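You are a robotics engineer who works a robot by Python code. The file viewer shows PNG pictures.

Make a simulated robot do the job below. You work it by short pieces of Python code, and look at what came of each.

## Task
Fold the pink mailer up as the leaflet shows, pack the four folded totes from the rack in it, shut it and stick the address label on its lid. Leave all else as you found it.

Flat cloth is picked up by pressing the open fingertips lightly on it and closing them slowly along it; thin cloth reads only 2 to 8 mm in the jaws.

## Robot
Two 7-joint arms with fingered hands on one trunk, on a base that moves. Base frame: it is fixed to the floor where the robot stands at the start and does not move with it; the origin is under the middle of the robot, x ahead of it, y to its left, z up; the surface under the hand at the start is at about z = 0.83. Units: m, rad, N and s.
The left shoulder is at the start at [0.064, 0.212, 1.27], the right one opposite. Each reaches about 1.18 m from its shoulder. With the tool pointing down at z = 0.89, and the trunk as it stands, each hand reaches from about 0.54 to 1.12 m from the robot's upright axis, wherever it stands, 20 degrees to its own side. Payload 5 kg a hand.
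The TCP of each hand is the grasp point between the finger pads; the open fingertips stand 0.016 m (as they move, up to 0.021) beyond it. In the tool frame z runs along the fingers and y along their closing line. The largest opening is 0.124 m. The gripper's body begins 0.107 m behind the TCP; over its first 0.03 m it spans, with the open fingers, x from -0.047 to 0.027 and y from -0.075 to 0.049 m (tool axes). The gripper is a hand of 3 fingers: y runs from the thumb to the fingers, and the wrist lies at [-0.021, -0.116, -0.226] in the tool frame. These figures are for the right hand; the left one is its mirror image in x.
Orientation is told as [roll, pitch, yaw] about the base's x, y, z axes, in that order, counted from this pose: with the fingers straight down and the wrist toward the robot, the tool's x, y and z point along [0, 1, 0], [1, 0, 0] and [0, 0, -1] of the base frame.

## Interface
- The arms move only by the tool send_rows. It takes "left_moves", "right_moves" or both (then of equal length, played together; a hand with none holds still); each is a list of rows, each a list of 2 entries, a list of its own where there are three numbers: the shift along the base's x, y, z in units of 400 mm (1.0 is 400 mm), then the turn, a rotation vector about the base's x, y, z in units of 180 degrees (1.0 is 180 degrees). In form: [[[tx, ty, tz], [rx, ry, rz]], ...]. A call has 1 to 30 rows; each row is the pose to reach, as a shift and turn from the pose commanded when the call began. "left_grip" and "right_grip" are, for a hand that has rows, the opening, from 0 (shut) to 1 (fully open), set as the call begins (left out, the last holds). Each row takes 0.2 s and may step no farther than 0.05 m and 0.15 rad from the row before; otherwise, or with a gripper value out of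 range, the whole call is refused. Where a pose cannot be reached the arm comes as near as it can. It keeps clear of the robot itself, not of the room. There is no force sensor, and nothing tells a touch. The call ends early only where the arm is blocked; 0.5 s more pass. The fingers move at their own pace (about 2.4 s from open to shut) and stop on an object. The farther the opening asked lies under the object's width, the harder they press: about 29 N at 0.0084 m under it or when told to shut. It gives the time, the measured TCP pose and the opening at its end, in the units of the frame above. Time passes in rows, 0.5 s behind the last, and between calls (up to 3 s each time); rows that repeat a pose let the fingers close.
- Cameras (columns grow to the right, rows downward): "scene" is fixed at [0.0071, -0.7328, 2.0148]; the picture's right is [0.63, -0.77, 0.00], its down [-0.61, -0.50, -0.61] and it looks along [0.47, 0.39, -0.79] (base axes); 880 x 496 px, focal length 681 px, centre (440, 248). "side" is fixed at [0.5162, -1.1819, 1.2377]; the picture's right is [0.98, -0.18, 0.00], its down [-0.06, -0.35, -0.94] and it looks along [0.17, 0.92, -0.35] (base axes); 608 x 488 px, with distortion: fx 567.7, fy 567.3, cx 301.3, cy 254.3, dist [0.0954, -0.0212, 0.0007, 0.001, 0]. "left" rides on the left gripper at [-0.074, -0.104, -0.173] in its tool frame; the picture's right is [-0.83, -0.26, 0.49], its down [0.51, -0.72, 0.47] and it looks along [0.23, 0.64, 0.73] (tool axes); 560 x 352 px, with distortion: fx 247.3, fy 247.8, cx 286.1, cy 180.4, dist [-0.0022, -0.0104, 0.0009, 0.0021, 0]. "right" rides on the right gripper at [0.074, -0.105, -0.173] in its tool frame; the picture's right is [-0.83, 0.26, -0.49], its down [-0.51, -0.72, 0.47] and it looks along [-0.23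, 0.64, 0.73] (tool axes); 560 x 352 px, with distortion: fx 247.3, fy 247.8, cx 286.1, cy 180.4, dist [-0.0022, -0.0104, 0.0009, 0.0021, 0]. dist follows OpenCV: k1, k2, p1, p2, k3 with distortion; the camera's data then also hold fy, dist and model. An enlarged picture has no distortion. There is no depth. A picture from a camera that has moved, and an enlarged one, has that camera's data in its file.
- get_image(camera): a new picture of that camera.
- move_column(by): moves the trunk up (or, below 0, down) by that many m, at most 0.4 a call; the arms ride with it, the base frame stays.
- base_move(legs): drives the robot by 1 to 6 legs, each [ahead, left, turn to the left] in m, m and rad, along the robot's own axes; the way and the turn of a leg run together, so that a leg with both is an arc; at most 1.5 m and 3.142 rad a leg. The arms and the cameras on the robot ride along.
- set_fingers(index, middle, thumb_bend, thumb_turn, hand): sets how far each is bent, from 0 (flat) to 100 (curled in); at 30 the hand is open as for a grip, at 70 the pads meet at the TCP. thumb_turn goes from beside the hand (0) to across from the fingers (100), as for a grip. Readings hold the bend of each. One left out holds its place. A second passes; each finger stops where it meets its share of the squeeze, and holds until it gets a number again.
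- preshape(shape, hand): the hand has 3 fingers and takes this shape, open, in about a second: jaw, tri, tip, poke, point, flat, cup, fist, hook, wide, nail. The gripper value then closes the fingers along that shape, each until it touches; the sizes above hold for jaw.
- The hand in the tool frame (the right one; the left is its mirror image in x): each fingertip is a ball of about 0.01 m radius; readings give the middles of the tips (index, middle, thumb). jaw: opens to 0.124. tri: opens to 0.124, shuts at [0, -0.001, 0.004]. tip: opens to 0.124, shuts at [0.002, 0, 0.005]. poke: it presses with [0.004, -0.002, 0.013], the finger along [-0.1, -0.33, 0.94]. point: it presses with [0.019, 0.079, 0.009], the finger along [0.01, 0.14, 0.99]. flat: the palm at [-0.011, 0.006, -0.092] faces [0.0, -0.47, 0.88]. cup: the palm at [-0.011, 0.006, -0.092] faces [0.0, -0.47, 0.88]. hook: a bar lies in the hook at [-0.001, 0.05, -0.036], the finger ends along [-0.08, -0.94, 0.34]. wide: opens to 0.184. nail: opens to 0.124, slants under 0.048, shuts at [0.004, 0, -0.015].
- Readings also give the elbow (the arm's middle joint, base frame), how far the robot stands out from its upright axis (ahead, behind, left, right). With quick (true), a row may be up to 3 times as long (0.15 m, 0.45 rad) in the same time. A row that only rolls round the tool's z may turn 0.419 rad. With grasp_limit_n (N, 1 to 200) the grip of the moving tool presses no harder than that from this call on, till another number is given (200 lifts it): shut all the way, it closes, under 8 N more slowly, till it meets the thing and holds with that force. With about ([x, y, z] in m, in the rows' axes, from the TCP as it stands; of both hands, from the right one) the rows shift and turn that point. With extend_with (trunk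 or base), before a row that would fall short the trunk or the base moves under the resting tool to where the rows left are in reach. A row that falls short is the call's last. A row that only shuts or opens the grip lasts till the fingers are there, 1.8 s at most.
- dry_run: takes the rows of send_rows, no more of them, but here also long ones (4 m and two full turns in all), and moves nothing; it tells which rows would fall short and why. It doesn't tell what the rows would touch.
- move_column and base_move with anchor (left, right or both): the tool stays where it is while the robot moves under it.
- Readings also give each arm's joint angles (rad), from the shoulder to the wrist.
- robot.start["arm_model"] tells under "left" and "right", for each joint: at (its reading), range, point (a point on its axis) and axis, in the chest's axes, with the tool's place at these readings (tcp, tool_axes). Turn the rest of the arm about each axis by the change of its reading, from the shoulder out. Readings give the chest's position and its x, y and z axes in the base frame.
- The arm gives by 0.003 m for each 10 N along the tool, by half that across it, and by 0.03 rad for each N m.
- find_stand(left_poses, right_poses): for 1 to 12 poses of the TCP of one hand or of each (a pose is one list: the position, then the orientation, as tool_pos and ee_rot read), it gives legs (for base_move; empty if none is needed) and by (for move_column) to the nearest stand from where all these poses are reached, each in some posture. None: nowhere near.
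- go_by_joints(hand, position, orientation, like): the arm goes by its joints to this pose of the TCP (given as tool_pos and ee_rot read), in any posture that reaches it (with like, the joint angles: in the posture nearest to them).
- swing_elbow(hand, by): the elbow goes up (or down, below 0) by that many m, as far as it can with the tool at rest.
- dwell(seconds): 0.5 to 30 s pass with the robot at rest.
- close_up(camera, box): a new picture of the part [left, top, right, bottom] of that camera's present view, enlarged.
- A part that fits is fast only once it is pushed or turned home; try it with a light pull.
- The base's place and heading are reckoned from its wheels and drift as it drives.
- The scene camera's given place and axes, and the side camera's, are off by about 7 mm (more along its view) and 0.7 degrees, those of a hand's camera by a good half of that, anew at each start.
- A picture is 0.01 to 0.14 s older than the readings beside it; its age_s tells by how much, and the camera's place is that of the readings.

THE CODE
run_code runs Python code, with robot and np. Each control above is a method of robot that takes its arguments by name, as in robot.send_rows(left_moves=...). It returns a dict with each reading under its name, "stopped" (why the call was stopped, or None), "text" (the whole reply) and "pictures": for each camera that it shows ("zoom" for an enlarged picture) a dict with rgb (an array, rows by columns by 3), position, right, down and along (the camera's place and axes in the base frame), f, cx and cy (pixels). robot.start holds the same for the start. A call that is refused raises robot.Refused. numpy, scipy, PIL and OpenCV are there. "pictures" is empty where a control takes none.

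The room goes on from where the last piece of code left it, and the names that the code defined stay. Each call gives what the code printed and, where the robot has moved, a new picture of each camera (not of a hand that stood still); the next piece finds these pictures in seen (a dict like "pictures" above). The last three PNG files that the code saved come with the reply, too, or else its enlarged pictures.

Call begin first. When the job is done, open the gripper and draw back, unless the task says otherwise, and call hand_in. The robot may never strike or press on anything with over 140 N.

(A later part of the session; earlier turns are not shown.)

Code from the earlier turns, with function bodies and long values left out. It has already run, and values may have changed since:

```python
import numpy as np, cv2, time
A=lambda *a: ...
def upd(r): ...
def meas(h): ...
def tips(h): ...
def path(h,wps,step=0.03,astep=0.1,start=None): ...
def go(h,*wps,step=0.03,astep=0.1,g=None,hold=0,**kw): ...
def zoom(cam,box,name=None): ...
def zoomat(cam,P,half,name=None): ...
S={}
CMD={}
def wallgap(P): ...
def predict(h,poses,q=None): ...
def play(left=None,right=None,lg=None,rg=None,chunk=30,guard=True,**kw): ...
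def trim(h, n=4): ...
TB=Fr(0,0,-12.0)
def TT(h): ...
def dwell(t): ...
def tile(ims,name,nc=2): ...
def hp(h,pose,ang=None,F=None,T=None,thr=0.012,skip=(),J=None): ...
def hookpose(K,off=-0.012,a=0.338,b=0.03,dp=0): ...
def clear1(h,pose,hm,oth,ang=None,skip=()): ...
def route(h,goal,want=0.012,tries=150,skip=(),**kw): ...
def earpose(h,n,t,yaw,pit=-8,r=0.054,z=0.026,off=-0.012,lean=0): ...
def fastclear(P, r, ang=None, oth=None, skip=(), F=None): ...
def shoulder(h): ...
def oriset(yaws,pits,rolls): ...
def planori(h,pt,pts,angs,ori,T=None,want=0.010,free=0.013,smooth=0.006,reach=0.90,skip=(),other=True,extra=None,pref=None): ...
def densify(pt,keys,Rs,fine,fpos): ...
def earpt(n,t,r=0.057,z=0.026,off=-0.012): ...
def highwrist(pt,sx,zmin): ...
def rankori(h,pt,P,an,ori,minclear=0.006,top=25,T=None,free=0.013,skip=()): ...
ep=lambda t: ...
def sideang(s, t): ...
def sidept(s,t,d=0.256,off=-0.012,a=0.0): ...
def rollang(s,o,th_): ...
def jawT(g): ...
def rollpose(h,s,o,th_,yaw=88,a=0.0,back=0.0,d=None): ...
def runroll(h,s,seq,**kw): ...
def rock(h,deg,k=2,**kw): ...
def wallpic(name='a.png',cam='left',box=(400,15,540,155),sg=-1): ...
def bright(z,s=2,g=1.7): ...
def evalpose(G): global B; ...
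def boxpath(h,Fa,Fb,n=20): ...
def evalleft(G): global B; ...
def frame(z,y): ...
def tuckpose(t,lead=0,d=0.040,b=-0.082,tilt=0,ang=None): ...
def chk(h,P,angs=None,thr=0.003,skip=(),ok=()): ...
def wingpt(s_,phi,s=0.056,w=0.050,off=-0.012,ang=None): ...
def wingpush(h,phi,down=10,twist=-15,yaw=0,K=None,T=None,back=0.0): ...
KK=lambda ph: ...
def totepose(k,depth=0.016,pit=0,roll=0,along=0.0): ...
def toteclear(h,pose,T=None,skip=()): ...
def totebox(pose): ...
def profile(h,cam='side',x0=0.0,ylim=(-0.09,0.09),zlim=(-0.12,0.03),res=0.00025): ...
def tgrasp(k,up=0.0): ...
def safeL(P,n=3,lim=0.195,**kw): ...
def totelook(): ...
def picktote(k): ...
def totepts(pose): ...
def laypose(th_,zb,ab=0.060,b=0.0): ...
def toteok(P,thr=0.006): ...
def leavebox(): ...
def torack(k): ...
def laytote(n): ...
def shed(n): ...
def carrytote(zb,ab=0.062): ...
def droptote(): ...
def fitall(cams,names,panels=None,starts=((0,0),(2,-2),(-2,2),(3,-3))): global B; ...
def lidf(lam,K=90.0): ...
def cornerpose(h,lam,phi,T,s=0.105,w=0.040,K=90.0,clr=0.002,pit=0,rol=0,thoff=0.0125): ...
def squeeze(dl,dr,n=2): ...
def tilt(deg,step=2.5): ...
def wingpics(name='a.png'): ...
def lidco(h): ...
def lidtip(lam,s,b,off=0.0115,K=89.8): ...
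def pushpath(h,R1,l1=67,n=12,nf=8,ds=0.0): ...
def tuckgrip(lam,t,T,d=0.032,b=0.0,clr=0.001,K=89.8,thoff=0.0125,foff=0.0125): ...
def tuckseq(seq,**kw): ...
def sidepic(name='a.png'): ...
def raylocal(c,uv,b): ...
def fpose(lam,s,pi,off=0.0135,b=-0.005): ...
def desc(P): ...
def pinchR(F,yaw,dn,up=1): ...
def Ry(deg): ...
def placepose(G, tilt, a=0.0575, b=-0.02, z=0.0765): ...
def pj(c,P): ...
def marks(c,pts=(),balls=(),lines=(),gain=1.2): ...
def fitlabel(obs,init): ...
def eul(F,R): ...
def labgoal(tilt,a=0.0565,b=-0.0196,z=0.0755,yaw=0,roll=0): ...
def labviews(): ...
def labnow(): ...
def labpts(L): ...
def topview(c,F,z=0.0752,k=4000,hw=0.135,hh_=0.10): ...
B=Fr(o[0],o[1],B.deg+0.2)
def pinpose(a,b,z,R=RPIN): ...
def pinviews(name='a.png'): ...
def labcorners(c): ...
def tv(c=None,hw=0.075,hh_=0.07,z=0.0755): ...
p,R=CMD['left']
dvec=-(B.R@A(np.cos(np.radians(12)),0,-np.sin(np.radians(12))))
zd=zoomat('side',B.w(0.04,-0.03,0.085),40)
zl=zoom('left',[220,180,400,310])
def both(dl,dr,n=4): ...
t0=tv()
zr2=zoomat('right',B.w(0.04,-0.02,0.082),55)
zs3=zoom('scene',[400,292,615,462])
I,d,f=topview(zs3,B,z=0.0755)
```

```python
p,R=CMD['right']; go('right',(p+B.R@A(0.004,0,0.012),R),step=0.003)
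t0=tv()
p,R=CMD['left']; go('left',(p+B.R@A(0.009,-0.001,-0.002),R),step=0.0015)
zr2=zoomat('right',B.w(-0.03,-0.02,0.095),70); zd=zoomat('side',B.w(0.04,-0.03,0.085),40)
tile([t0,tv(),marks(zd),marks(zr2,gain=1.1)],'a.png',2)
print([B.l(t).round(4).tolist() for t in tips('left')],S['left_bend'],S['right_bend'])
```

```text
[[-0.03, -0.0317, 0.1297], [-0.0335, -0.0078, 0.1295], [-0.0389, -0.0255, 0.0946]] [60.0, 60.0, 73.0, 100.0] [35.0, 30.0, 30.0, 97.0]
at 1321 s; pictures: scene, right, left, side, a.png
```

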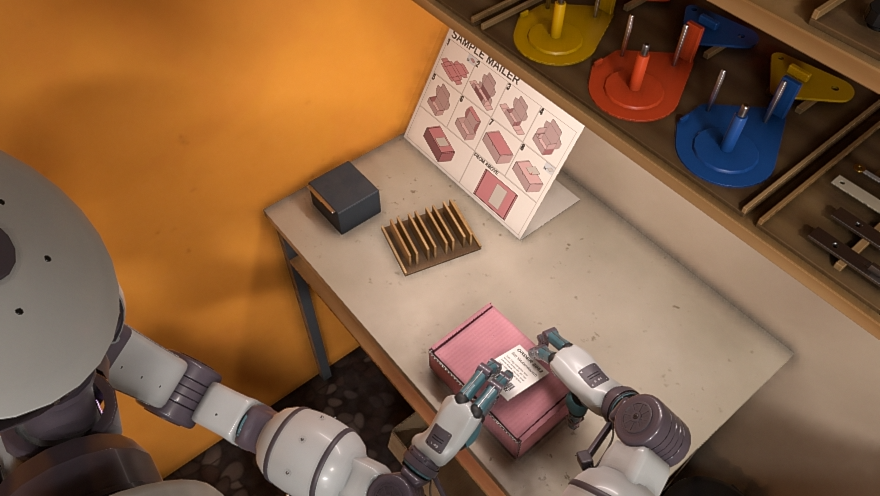

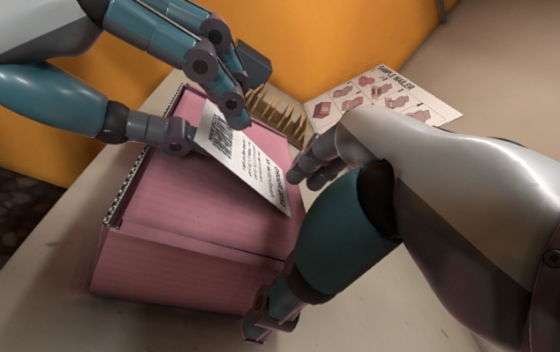

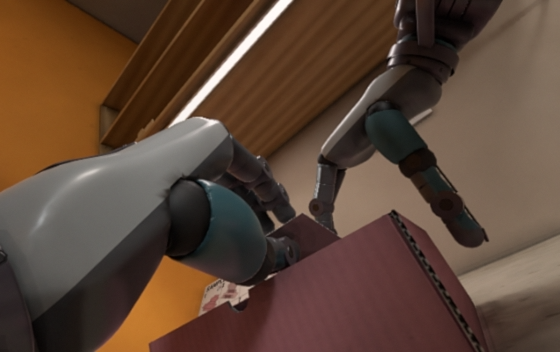

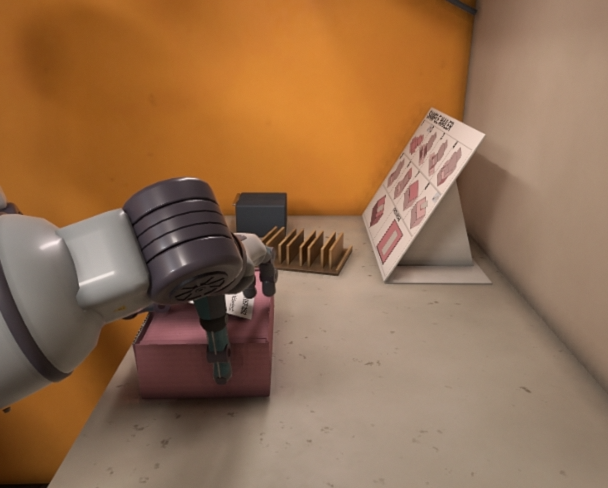

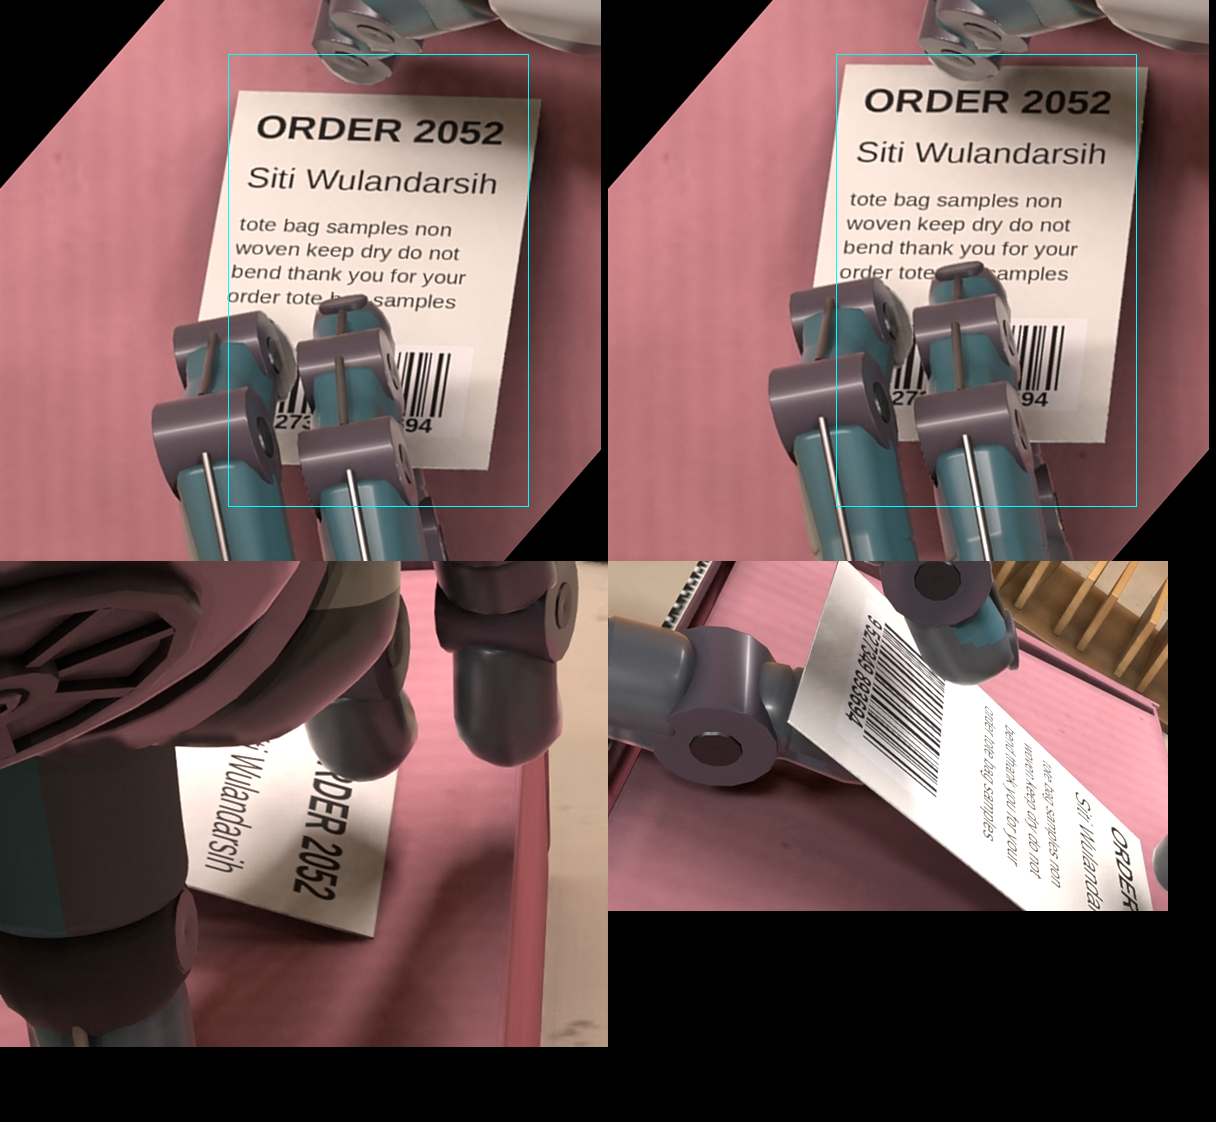

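```python
p,R=CMD['left']; go('left',(p+B.R@A(0.003,0.0005,-0.0005),R),step=0.001)
t0=tv()
p,R=CMD['left']; go('left',(p+B.R@A(-0.005,0,0.0008),R),step=0.0025)
zr2=zoomat('right',B.w(-0.03,-0.02,0.095),70); zd=zoomat('side',B.w(0.04,-0.03,0.085),40)
tile([t0,tv(),marks(zd),marks(zr2,gain=1.1)],'a.png',2)
print([B.l(t).round(4).tolist() for t in tips('left')],S['left_bend'],S['right_bend'])
```

```text
[[-0.0331, -0.0314, 0.1291], [-0.0365, -0.0075, 0.1289], [-0.042, -0.0252, 0.094]] [60.0, 60.0, 73.0, 100.0] [35.0, 30.0, 30.0, 97.0]
at 1323 s; pictures: scene, side, a.png
```

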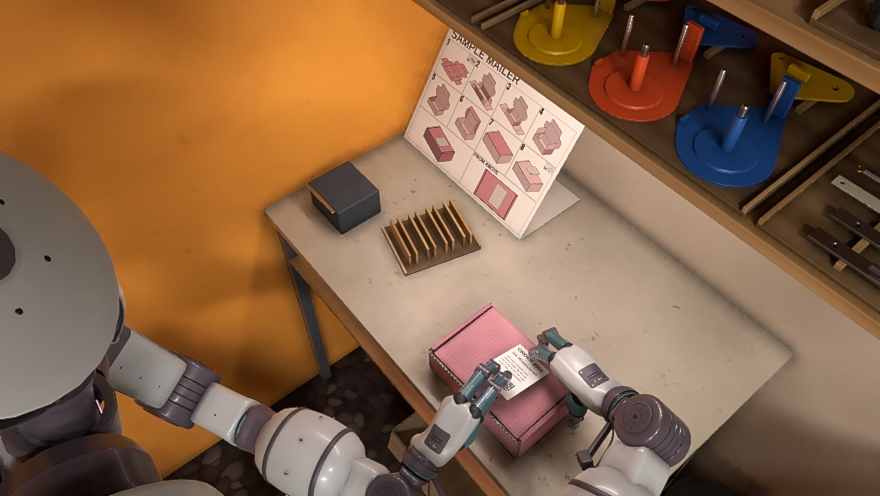

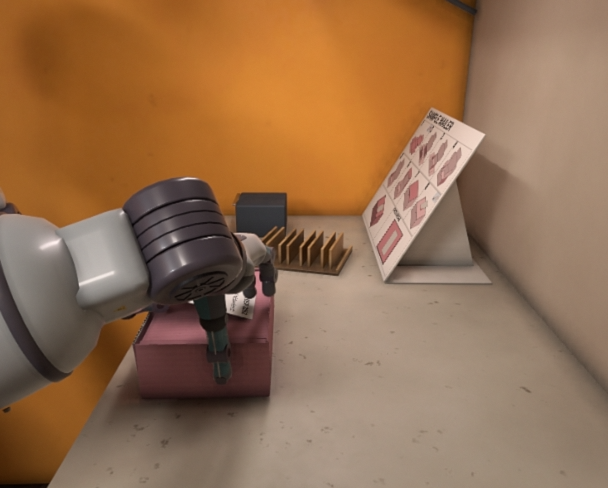

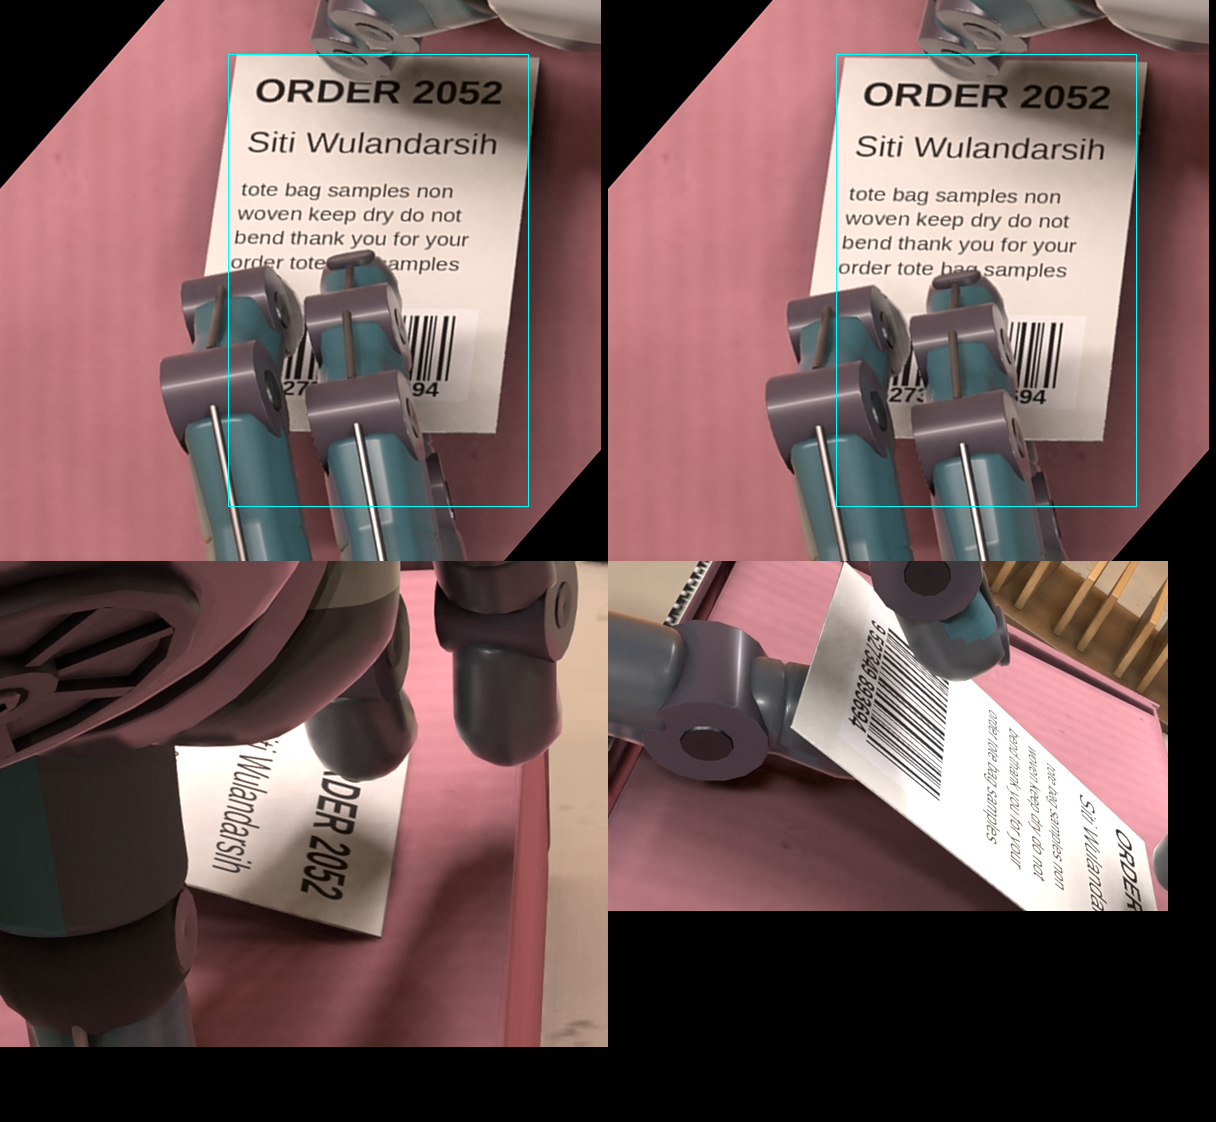

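```python
p,R=CMD['left']; go('left',(p+B.R@A(-0.009,-0.001,0.001),R),step=0.003)
o=predict('left',[CMD['left']]); print(hp('left',CMD['left'],None,thr=0.012,J=o[0][3]))
zr2=zoomat('right',B.w(-0.03,-0.02,0.095),70); zl=zoom('left',[220,180,400,310])
tile([tv(),marks(zr2,gain=1.1),marks(zl,gain=1.6)],'a.png',2)
print([B.l(t).round(4).tolist() for t in tips('left')],S['left_bend'],S['right_bend'])
```

```text
[('F', 'thumb2', 6.0), ('F', 'thumb3', 8.6), ('lid', 'thumb2', 9.1), ('lid', 'thumb3', 10.6), ('tuck', 'thumb2', 9.1), ('tuck', 'thumb3', 10.8)]
[[-0.0409, -0.0326, 0.1301], [-0.0443, -0.0086, 0.1299], [-0.0497, -0.0263, 0.095]] [60.0, 60.0, 73.0, 100.0] [35.0, 30.0, 30.0, 97.0]
at 1324 s; pictures: scene, left, side, a.png
```

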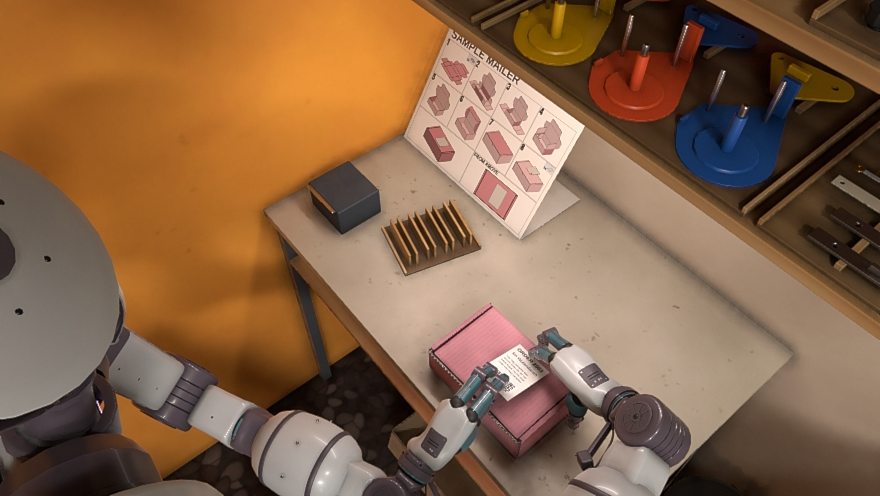

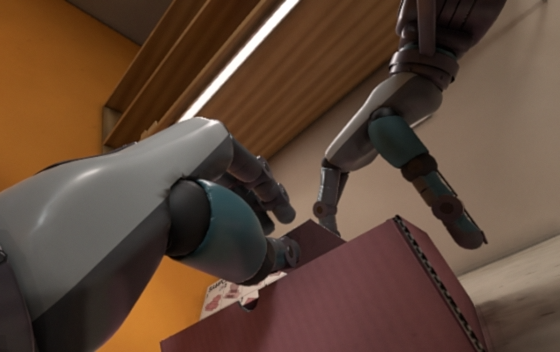

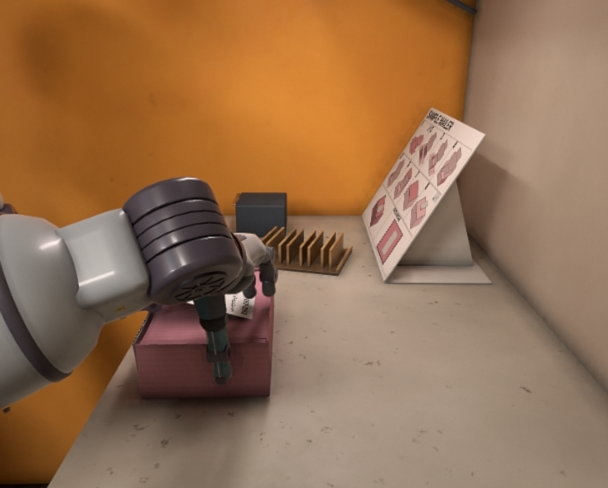

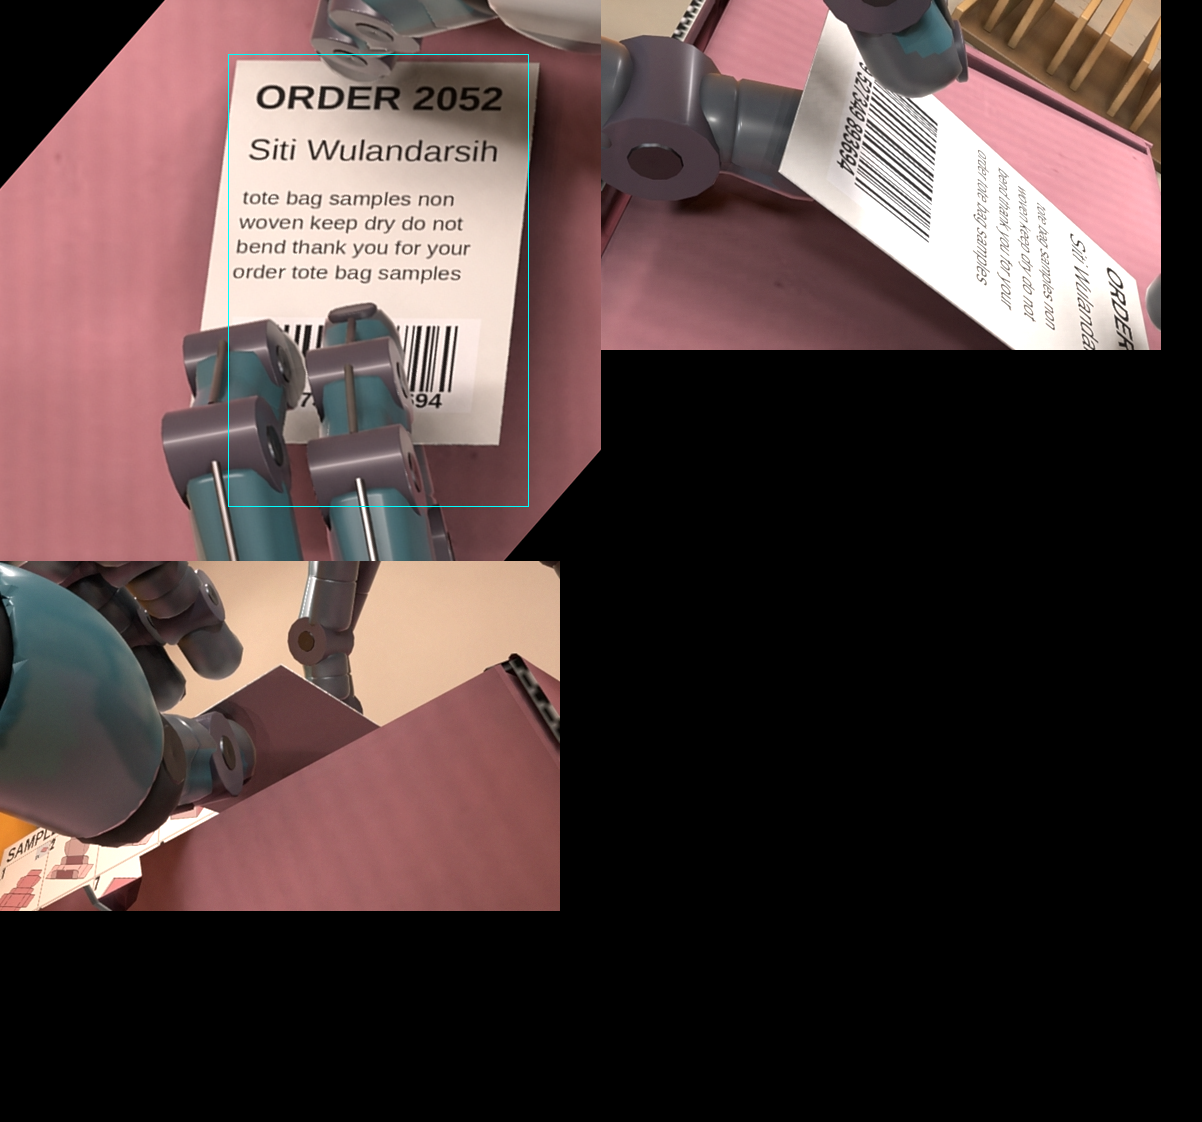

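```python
p,R=CMD['left']; go('left',(p+B.R@A(-0.011,0,0.0),R),step=0.003)
t0=tv(); zr1=zoomat('right',B.w(-0.04,-0.02,0.09),70)
p,R=CMD['left']; go('left',(p+B.R@A(-0.007,0,-0.001),R),step=0.002)
o=predict('left',[CMD['left']]); print(hp('left',CMD['left'],None,thr=0.012,J=o[0][3]))
zr2=zoomat('right',B.w(-0.04,-0.02,0.09),70)
tile([t0,tv(),marks(zr1,gain=1.1),marks(zr2,gain=1.1)],'a.png',2)
print([B.l(t).round(4).tolist() for t in tips('left')],S['left_bend'],S['right_bend'])
```

```text
[('F', 'thumb3', 7.8), ('F', 'thumb2', 9.3), ('lid', 'thumb3', 9.9), ('tuck', 'thumb3', 10.1)]
[[-0.059, -0.0318, 0.1287], [-0.0624, -0.0078, 0.1285], [-0.0679, -0.0255, 0.0936]] [60.0, 60.0, 73.0, 100.0] [35.0, 30.0, 30.0, 97.0]
at 1326 s; pictures: scene, left, side, a.png
```

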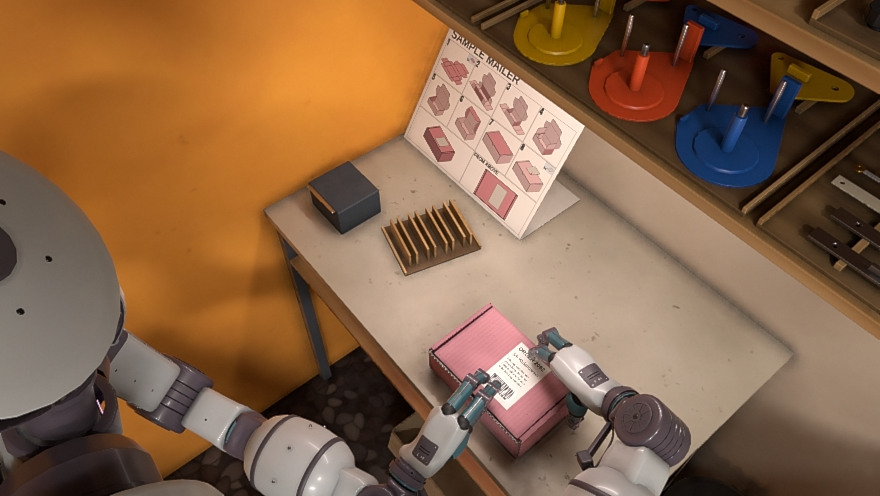

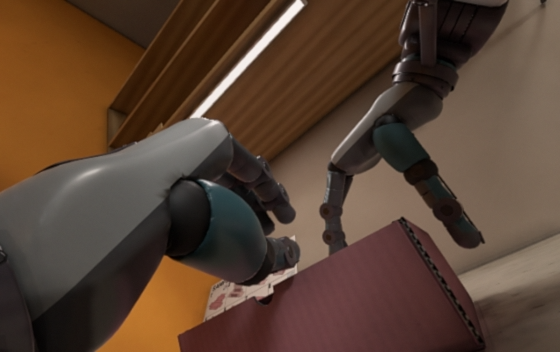

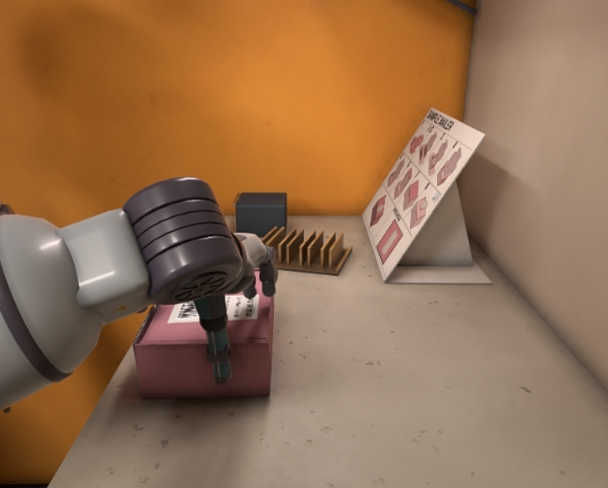

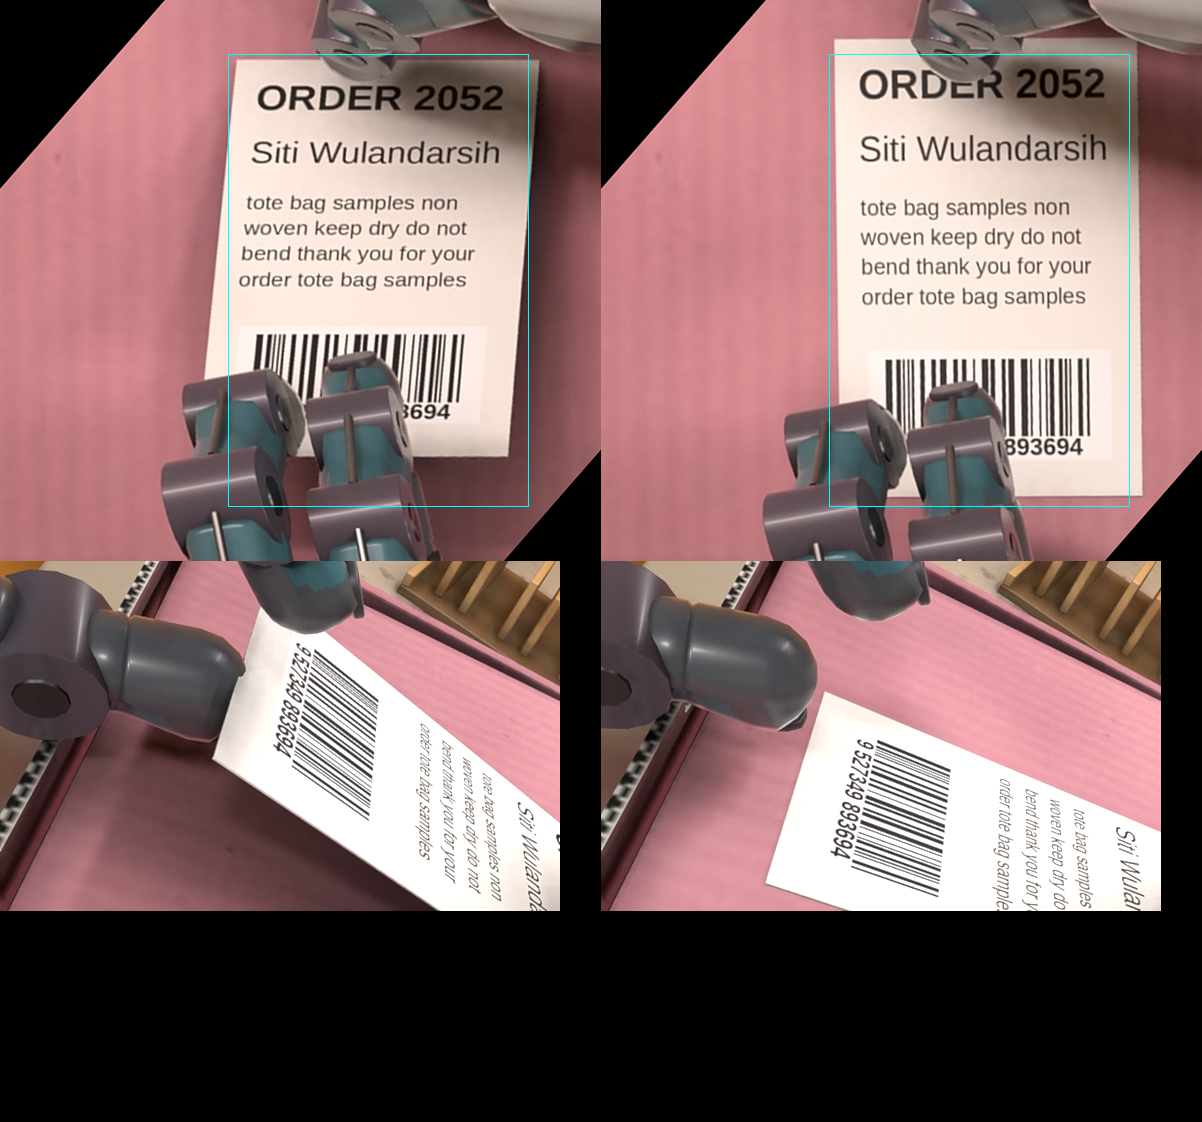

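```python
p,R=CMD['right']; go('right',(p+A(0,0,0.07),R),step=0.015)
p,R=CMD['left']
PL=chk('left',path('left',[(p+B.R@A(-0.012,0,0.02),R),(p+B.R@A(-0.02,0.03,0.06),R),(TB.w(0.52,-0.14,0.18),pinchR(TB,0,15))],step=0.02,astep=0.06))
safeL(PL,n=3,lim=0.22)
print(S['left_joint angles'],TB.l(S['left_elbow']).round(3),round(wallgap(S['left_elbow']),2))
upd(robot.preshape(shape='poke',hand='right')); dwell(1.5)
print(S['right_bend'],TT('right').round(4).tolist())
zs3=zoom('scene',[400,292,615,462]); I,d,f=topview(zs3,B,z=0.0745)
for q in ([(-0.082,-0.1185),(0.0775,-0.1185),(0.0775,0.1185),(-0.082,0.1185)],[(-0.0565,-0.0571),(0.0565,-0.0571),(0.0565,0.0179),(-0.0565,0.0179)]):
    d.line([f(*x) for x in q+q[:1]],fill='cyan')
I.save('a.png')
```

```text
[-0.082, 0.518, -0.482, 2.271, 1.401, 0.754, -1.342] [-0.06   0.172  0.102] 0.17
[71.0, 93.0, 100.0, 100.0] [[0.0047, 0.0004, 0.0042], [-0.0135, -0.0042, -0.0572], [0.0078, -0.0065, -0.0478]]
at 1339 s; pictures: scene, right, left, side, a.png
```

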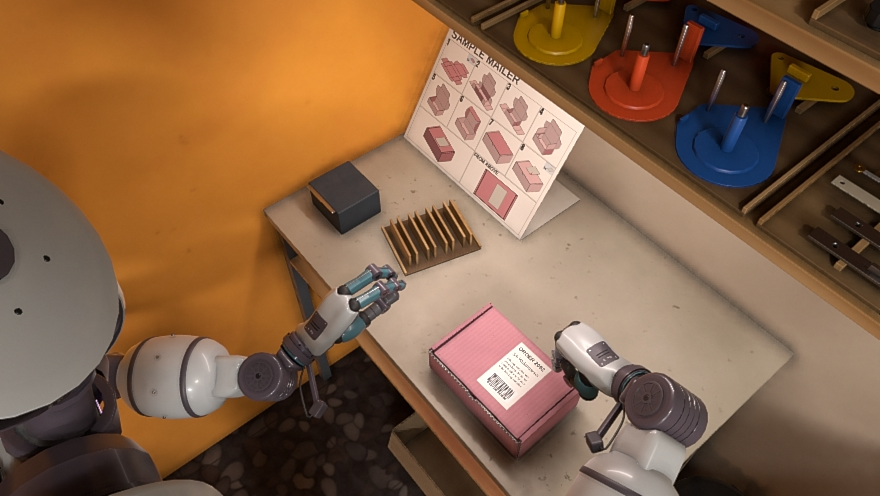

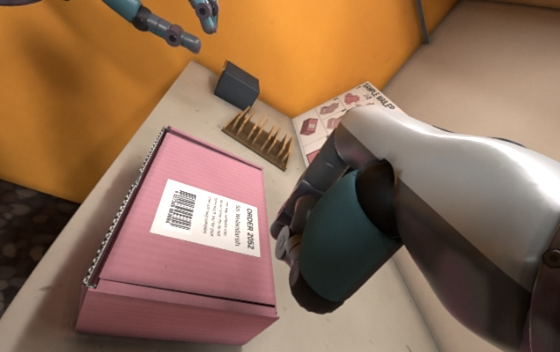

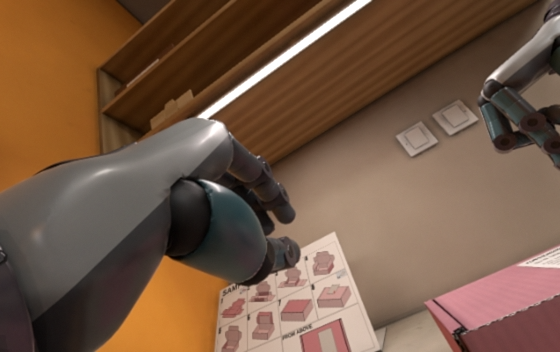

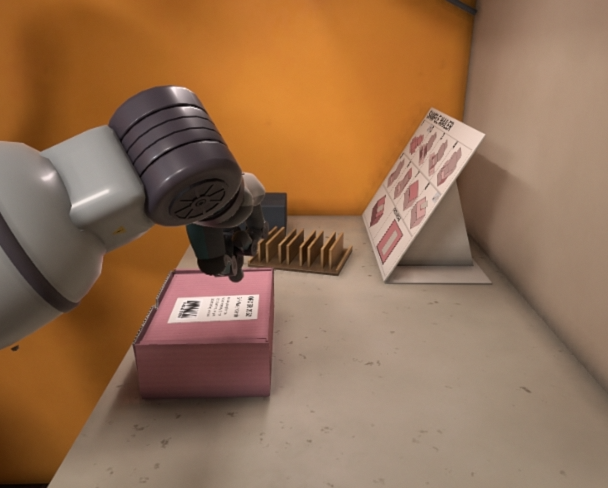

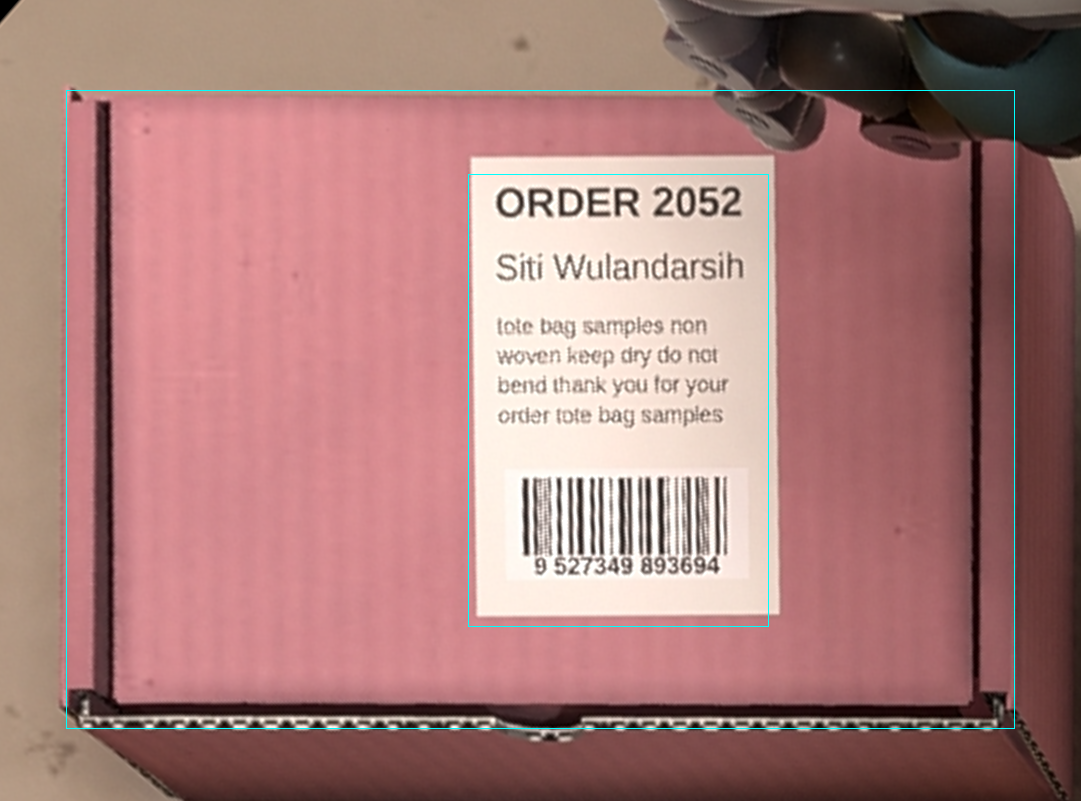

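```python
TP=TT('right')[0].copy(); RP=B.RD(0,-3,55)
def lidz(a): return 0.076-(0.076-a)*0.042+0.0006
def pokepose(a,b,dz): return (B.w(a,b,lidz(a)+0.0135+dz)-RP@TP,RP)
p,R=CMD['right']
go('right',pokepose(0.004,-0.021,0.045),step=0.015,astep=0.06); go('right',pokepose(0.004,-0.021,0.006),step=0.008); trim('right',1)
for dz in (0.002,0.0,-0.002,-0.004,-0.0055):
    go('right',pokepose(0.004,-0.021,dz),step=0.001)
    e=(meas('right')[0]-CMD['right'][0])@B.R*1000; print(dz,e.round(1),TT('right')[0].round(4),S['right_bend'],round(float(B.l(tips('right')[0])[2]),4))
    if e[2]>3.5: break
dwell(1.5)
zd=zoomat('side',B.w(0.0,-0.03,0.085),80); zr2=zoomat('right',B.w(0.0,-0.02,0.078),90)
tile([tv(z=0.0745),marks(zd),marks(zr2,gain=1.0)],'a.png',2)
```

```text
trim right [-1.3  1.9  0.8] [ 0.03 -0.43  0.36]
0.002 [ 0.9 -0.6 -0.1] [0.0047 0.0004 0.0042] [71.0, 93.0, 100.0, 100.0] 0.0889
0.0 [ 0.9 -0.7 -0.2] [0.0047 0.0004 0.0042] [71.0, 93.0, 100.0, 100.0] 0.0868
-0.002 [ 0.3 -1.6  0.3] [0.0047 0.0004 0.0042] [71.0, 93.0, 100.0, 100.0] 0.0853
-0.004 [-0.1 -1.2  2. ] [0.0044 0.0007 0.0047] [71.0, 93.0, 100.0, 100.0] 0.0845
-0.0055 [-0.8  0.5  3.2] [ 0.0047 -0.0007  0.0041] [71.0, 93.0, 100.0, 100.0] 0.0848
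at 1349 s; pictures: scene, right, side, a.png
```

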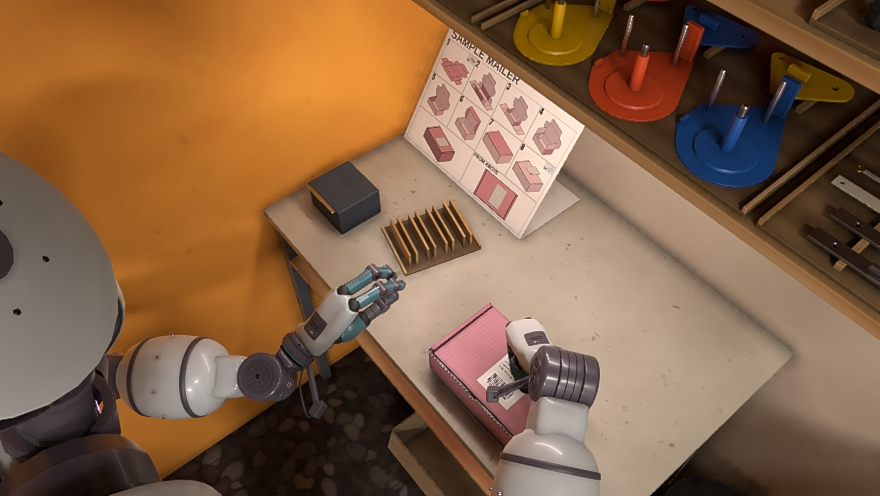

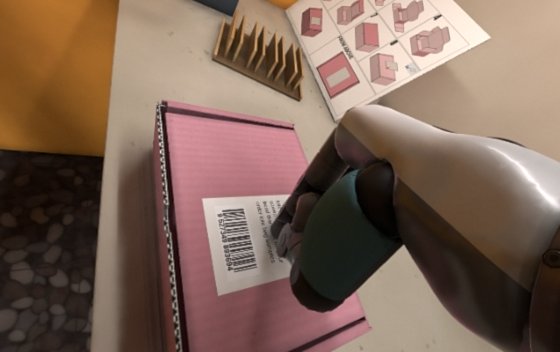

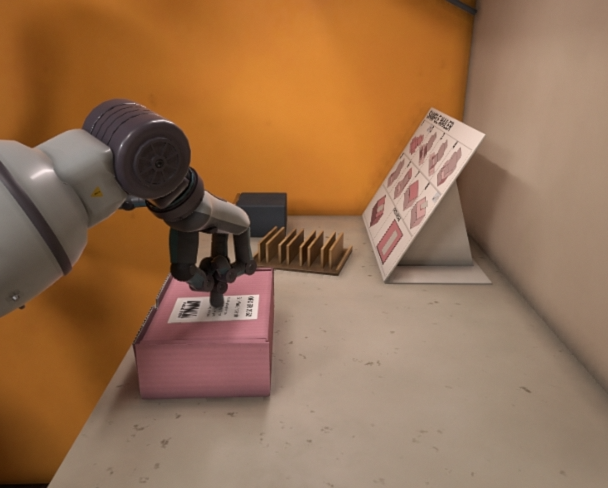

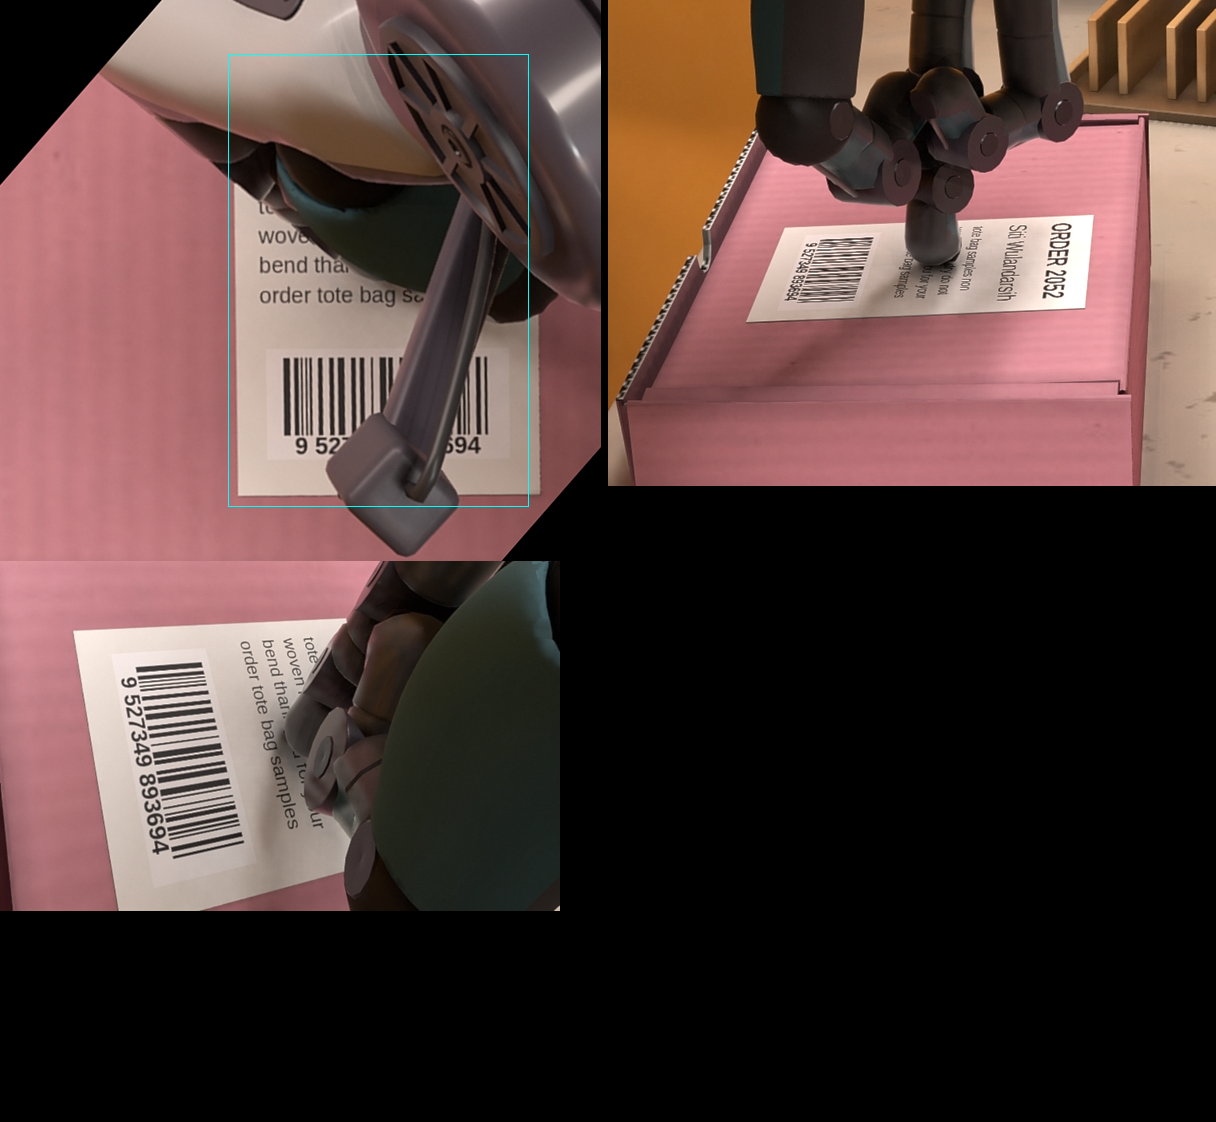

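```python
go('right',pokepose(0.004,-0.021,0.008),step=0.004)
pts=[(0.026,-0.021),(0.048,-0.021),(0.048,0.004),(0.026,0.004),(0.004,0.004),(-0.018,0.004),(-0.040,0.004),(-0.040,-0.021),(-0.018,-0.021),(-0.040,-0.046),(-0.018,-0.046),(0.004,-0.046),(0.026,-0.046),(0.048,-0.046)]
for a,b in pts:
    go('right',pokepose(a,b,0.008),step=0.012)
    go('right',pokepose(a,b,0.0),step=0.004)
    go('right',pokepose(a,b,-0.0055),step=0.0015,hold=3)
    e=(meas('right')[0]-CMD['right'][0])@B.R*1000; print(a,b,e.round(1),S['right_bend'][0],round(float(B.l(tips('right')[0])[2]-lidz(a)),4))
    go('right',pokepose(a,b,0.008),step=0.005)
    if e[2]>6: break
go('right',pokepose(0.07,-0.12,0.07),step=0.02)
zs3=zoom('scene',[400,292,615,462]); I,d,f=topview(zs3,B,z=0.0745)
for q in ([(-0.082,-0.1185),(0.0775,-0.1185),(0.0775,0.1185),(-0.082,0.1185)],[(-0.0565,-0.0571),(0.0565,-0.0571),(0.0565,0.0179),(-0.0565,0.0179)]):
    d.line([f(*x) for x in q+q[:1]],fill='cyan')
I.save('a.png')
```

```text
0.026 -0.021 [ 0.5 -0.5  3.6] 71.0 0.011
0.048 -0.021 [ 0.8 -1.9  2.2] 71.0 0.0101
0.048 0.004 [ 0.3 -0.1  2.9] 71.0 0.011
0.026 0.004 [ 0.7 -1.5  4.4] 71.0 0.0125
0.004 0.004 [0.5 0.2 4.2] 71.0 0.0116
-0.018 0.004 [ 0.3 -1.3  1.9] 71.0 0.0102
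-0.04 0.004 [ 1.3 -1.3  4. ] 71.0 0.012
-0.04 -0.021 [ 1.9 -0.9  3.4] 71.0 0.0112
-0.018 -0.021 [ 1.8 -0.7  4.6] 71.0 0.0131
-0.04 -0.046 [ 1.9 -0.8  4.3] 71.0 0.0125
-0.018 -0.046 [ 2.  -0.6  3.2] 71.0 0.0114
0.004 -0.046 [ 0.4 -1.2  3.6] 71.0 0.0117
0.026 -0.046 [ 1.3 -0.4  2.8] 71.0 0.0112
0.048 -0.046 [ 1.4 -0.1  2.3] 71.0 0.0098
at 1411 s; pictures: scene, right, side, a.png
```

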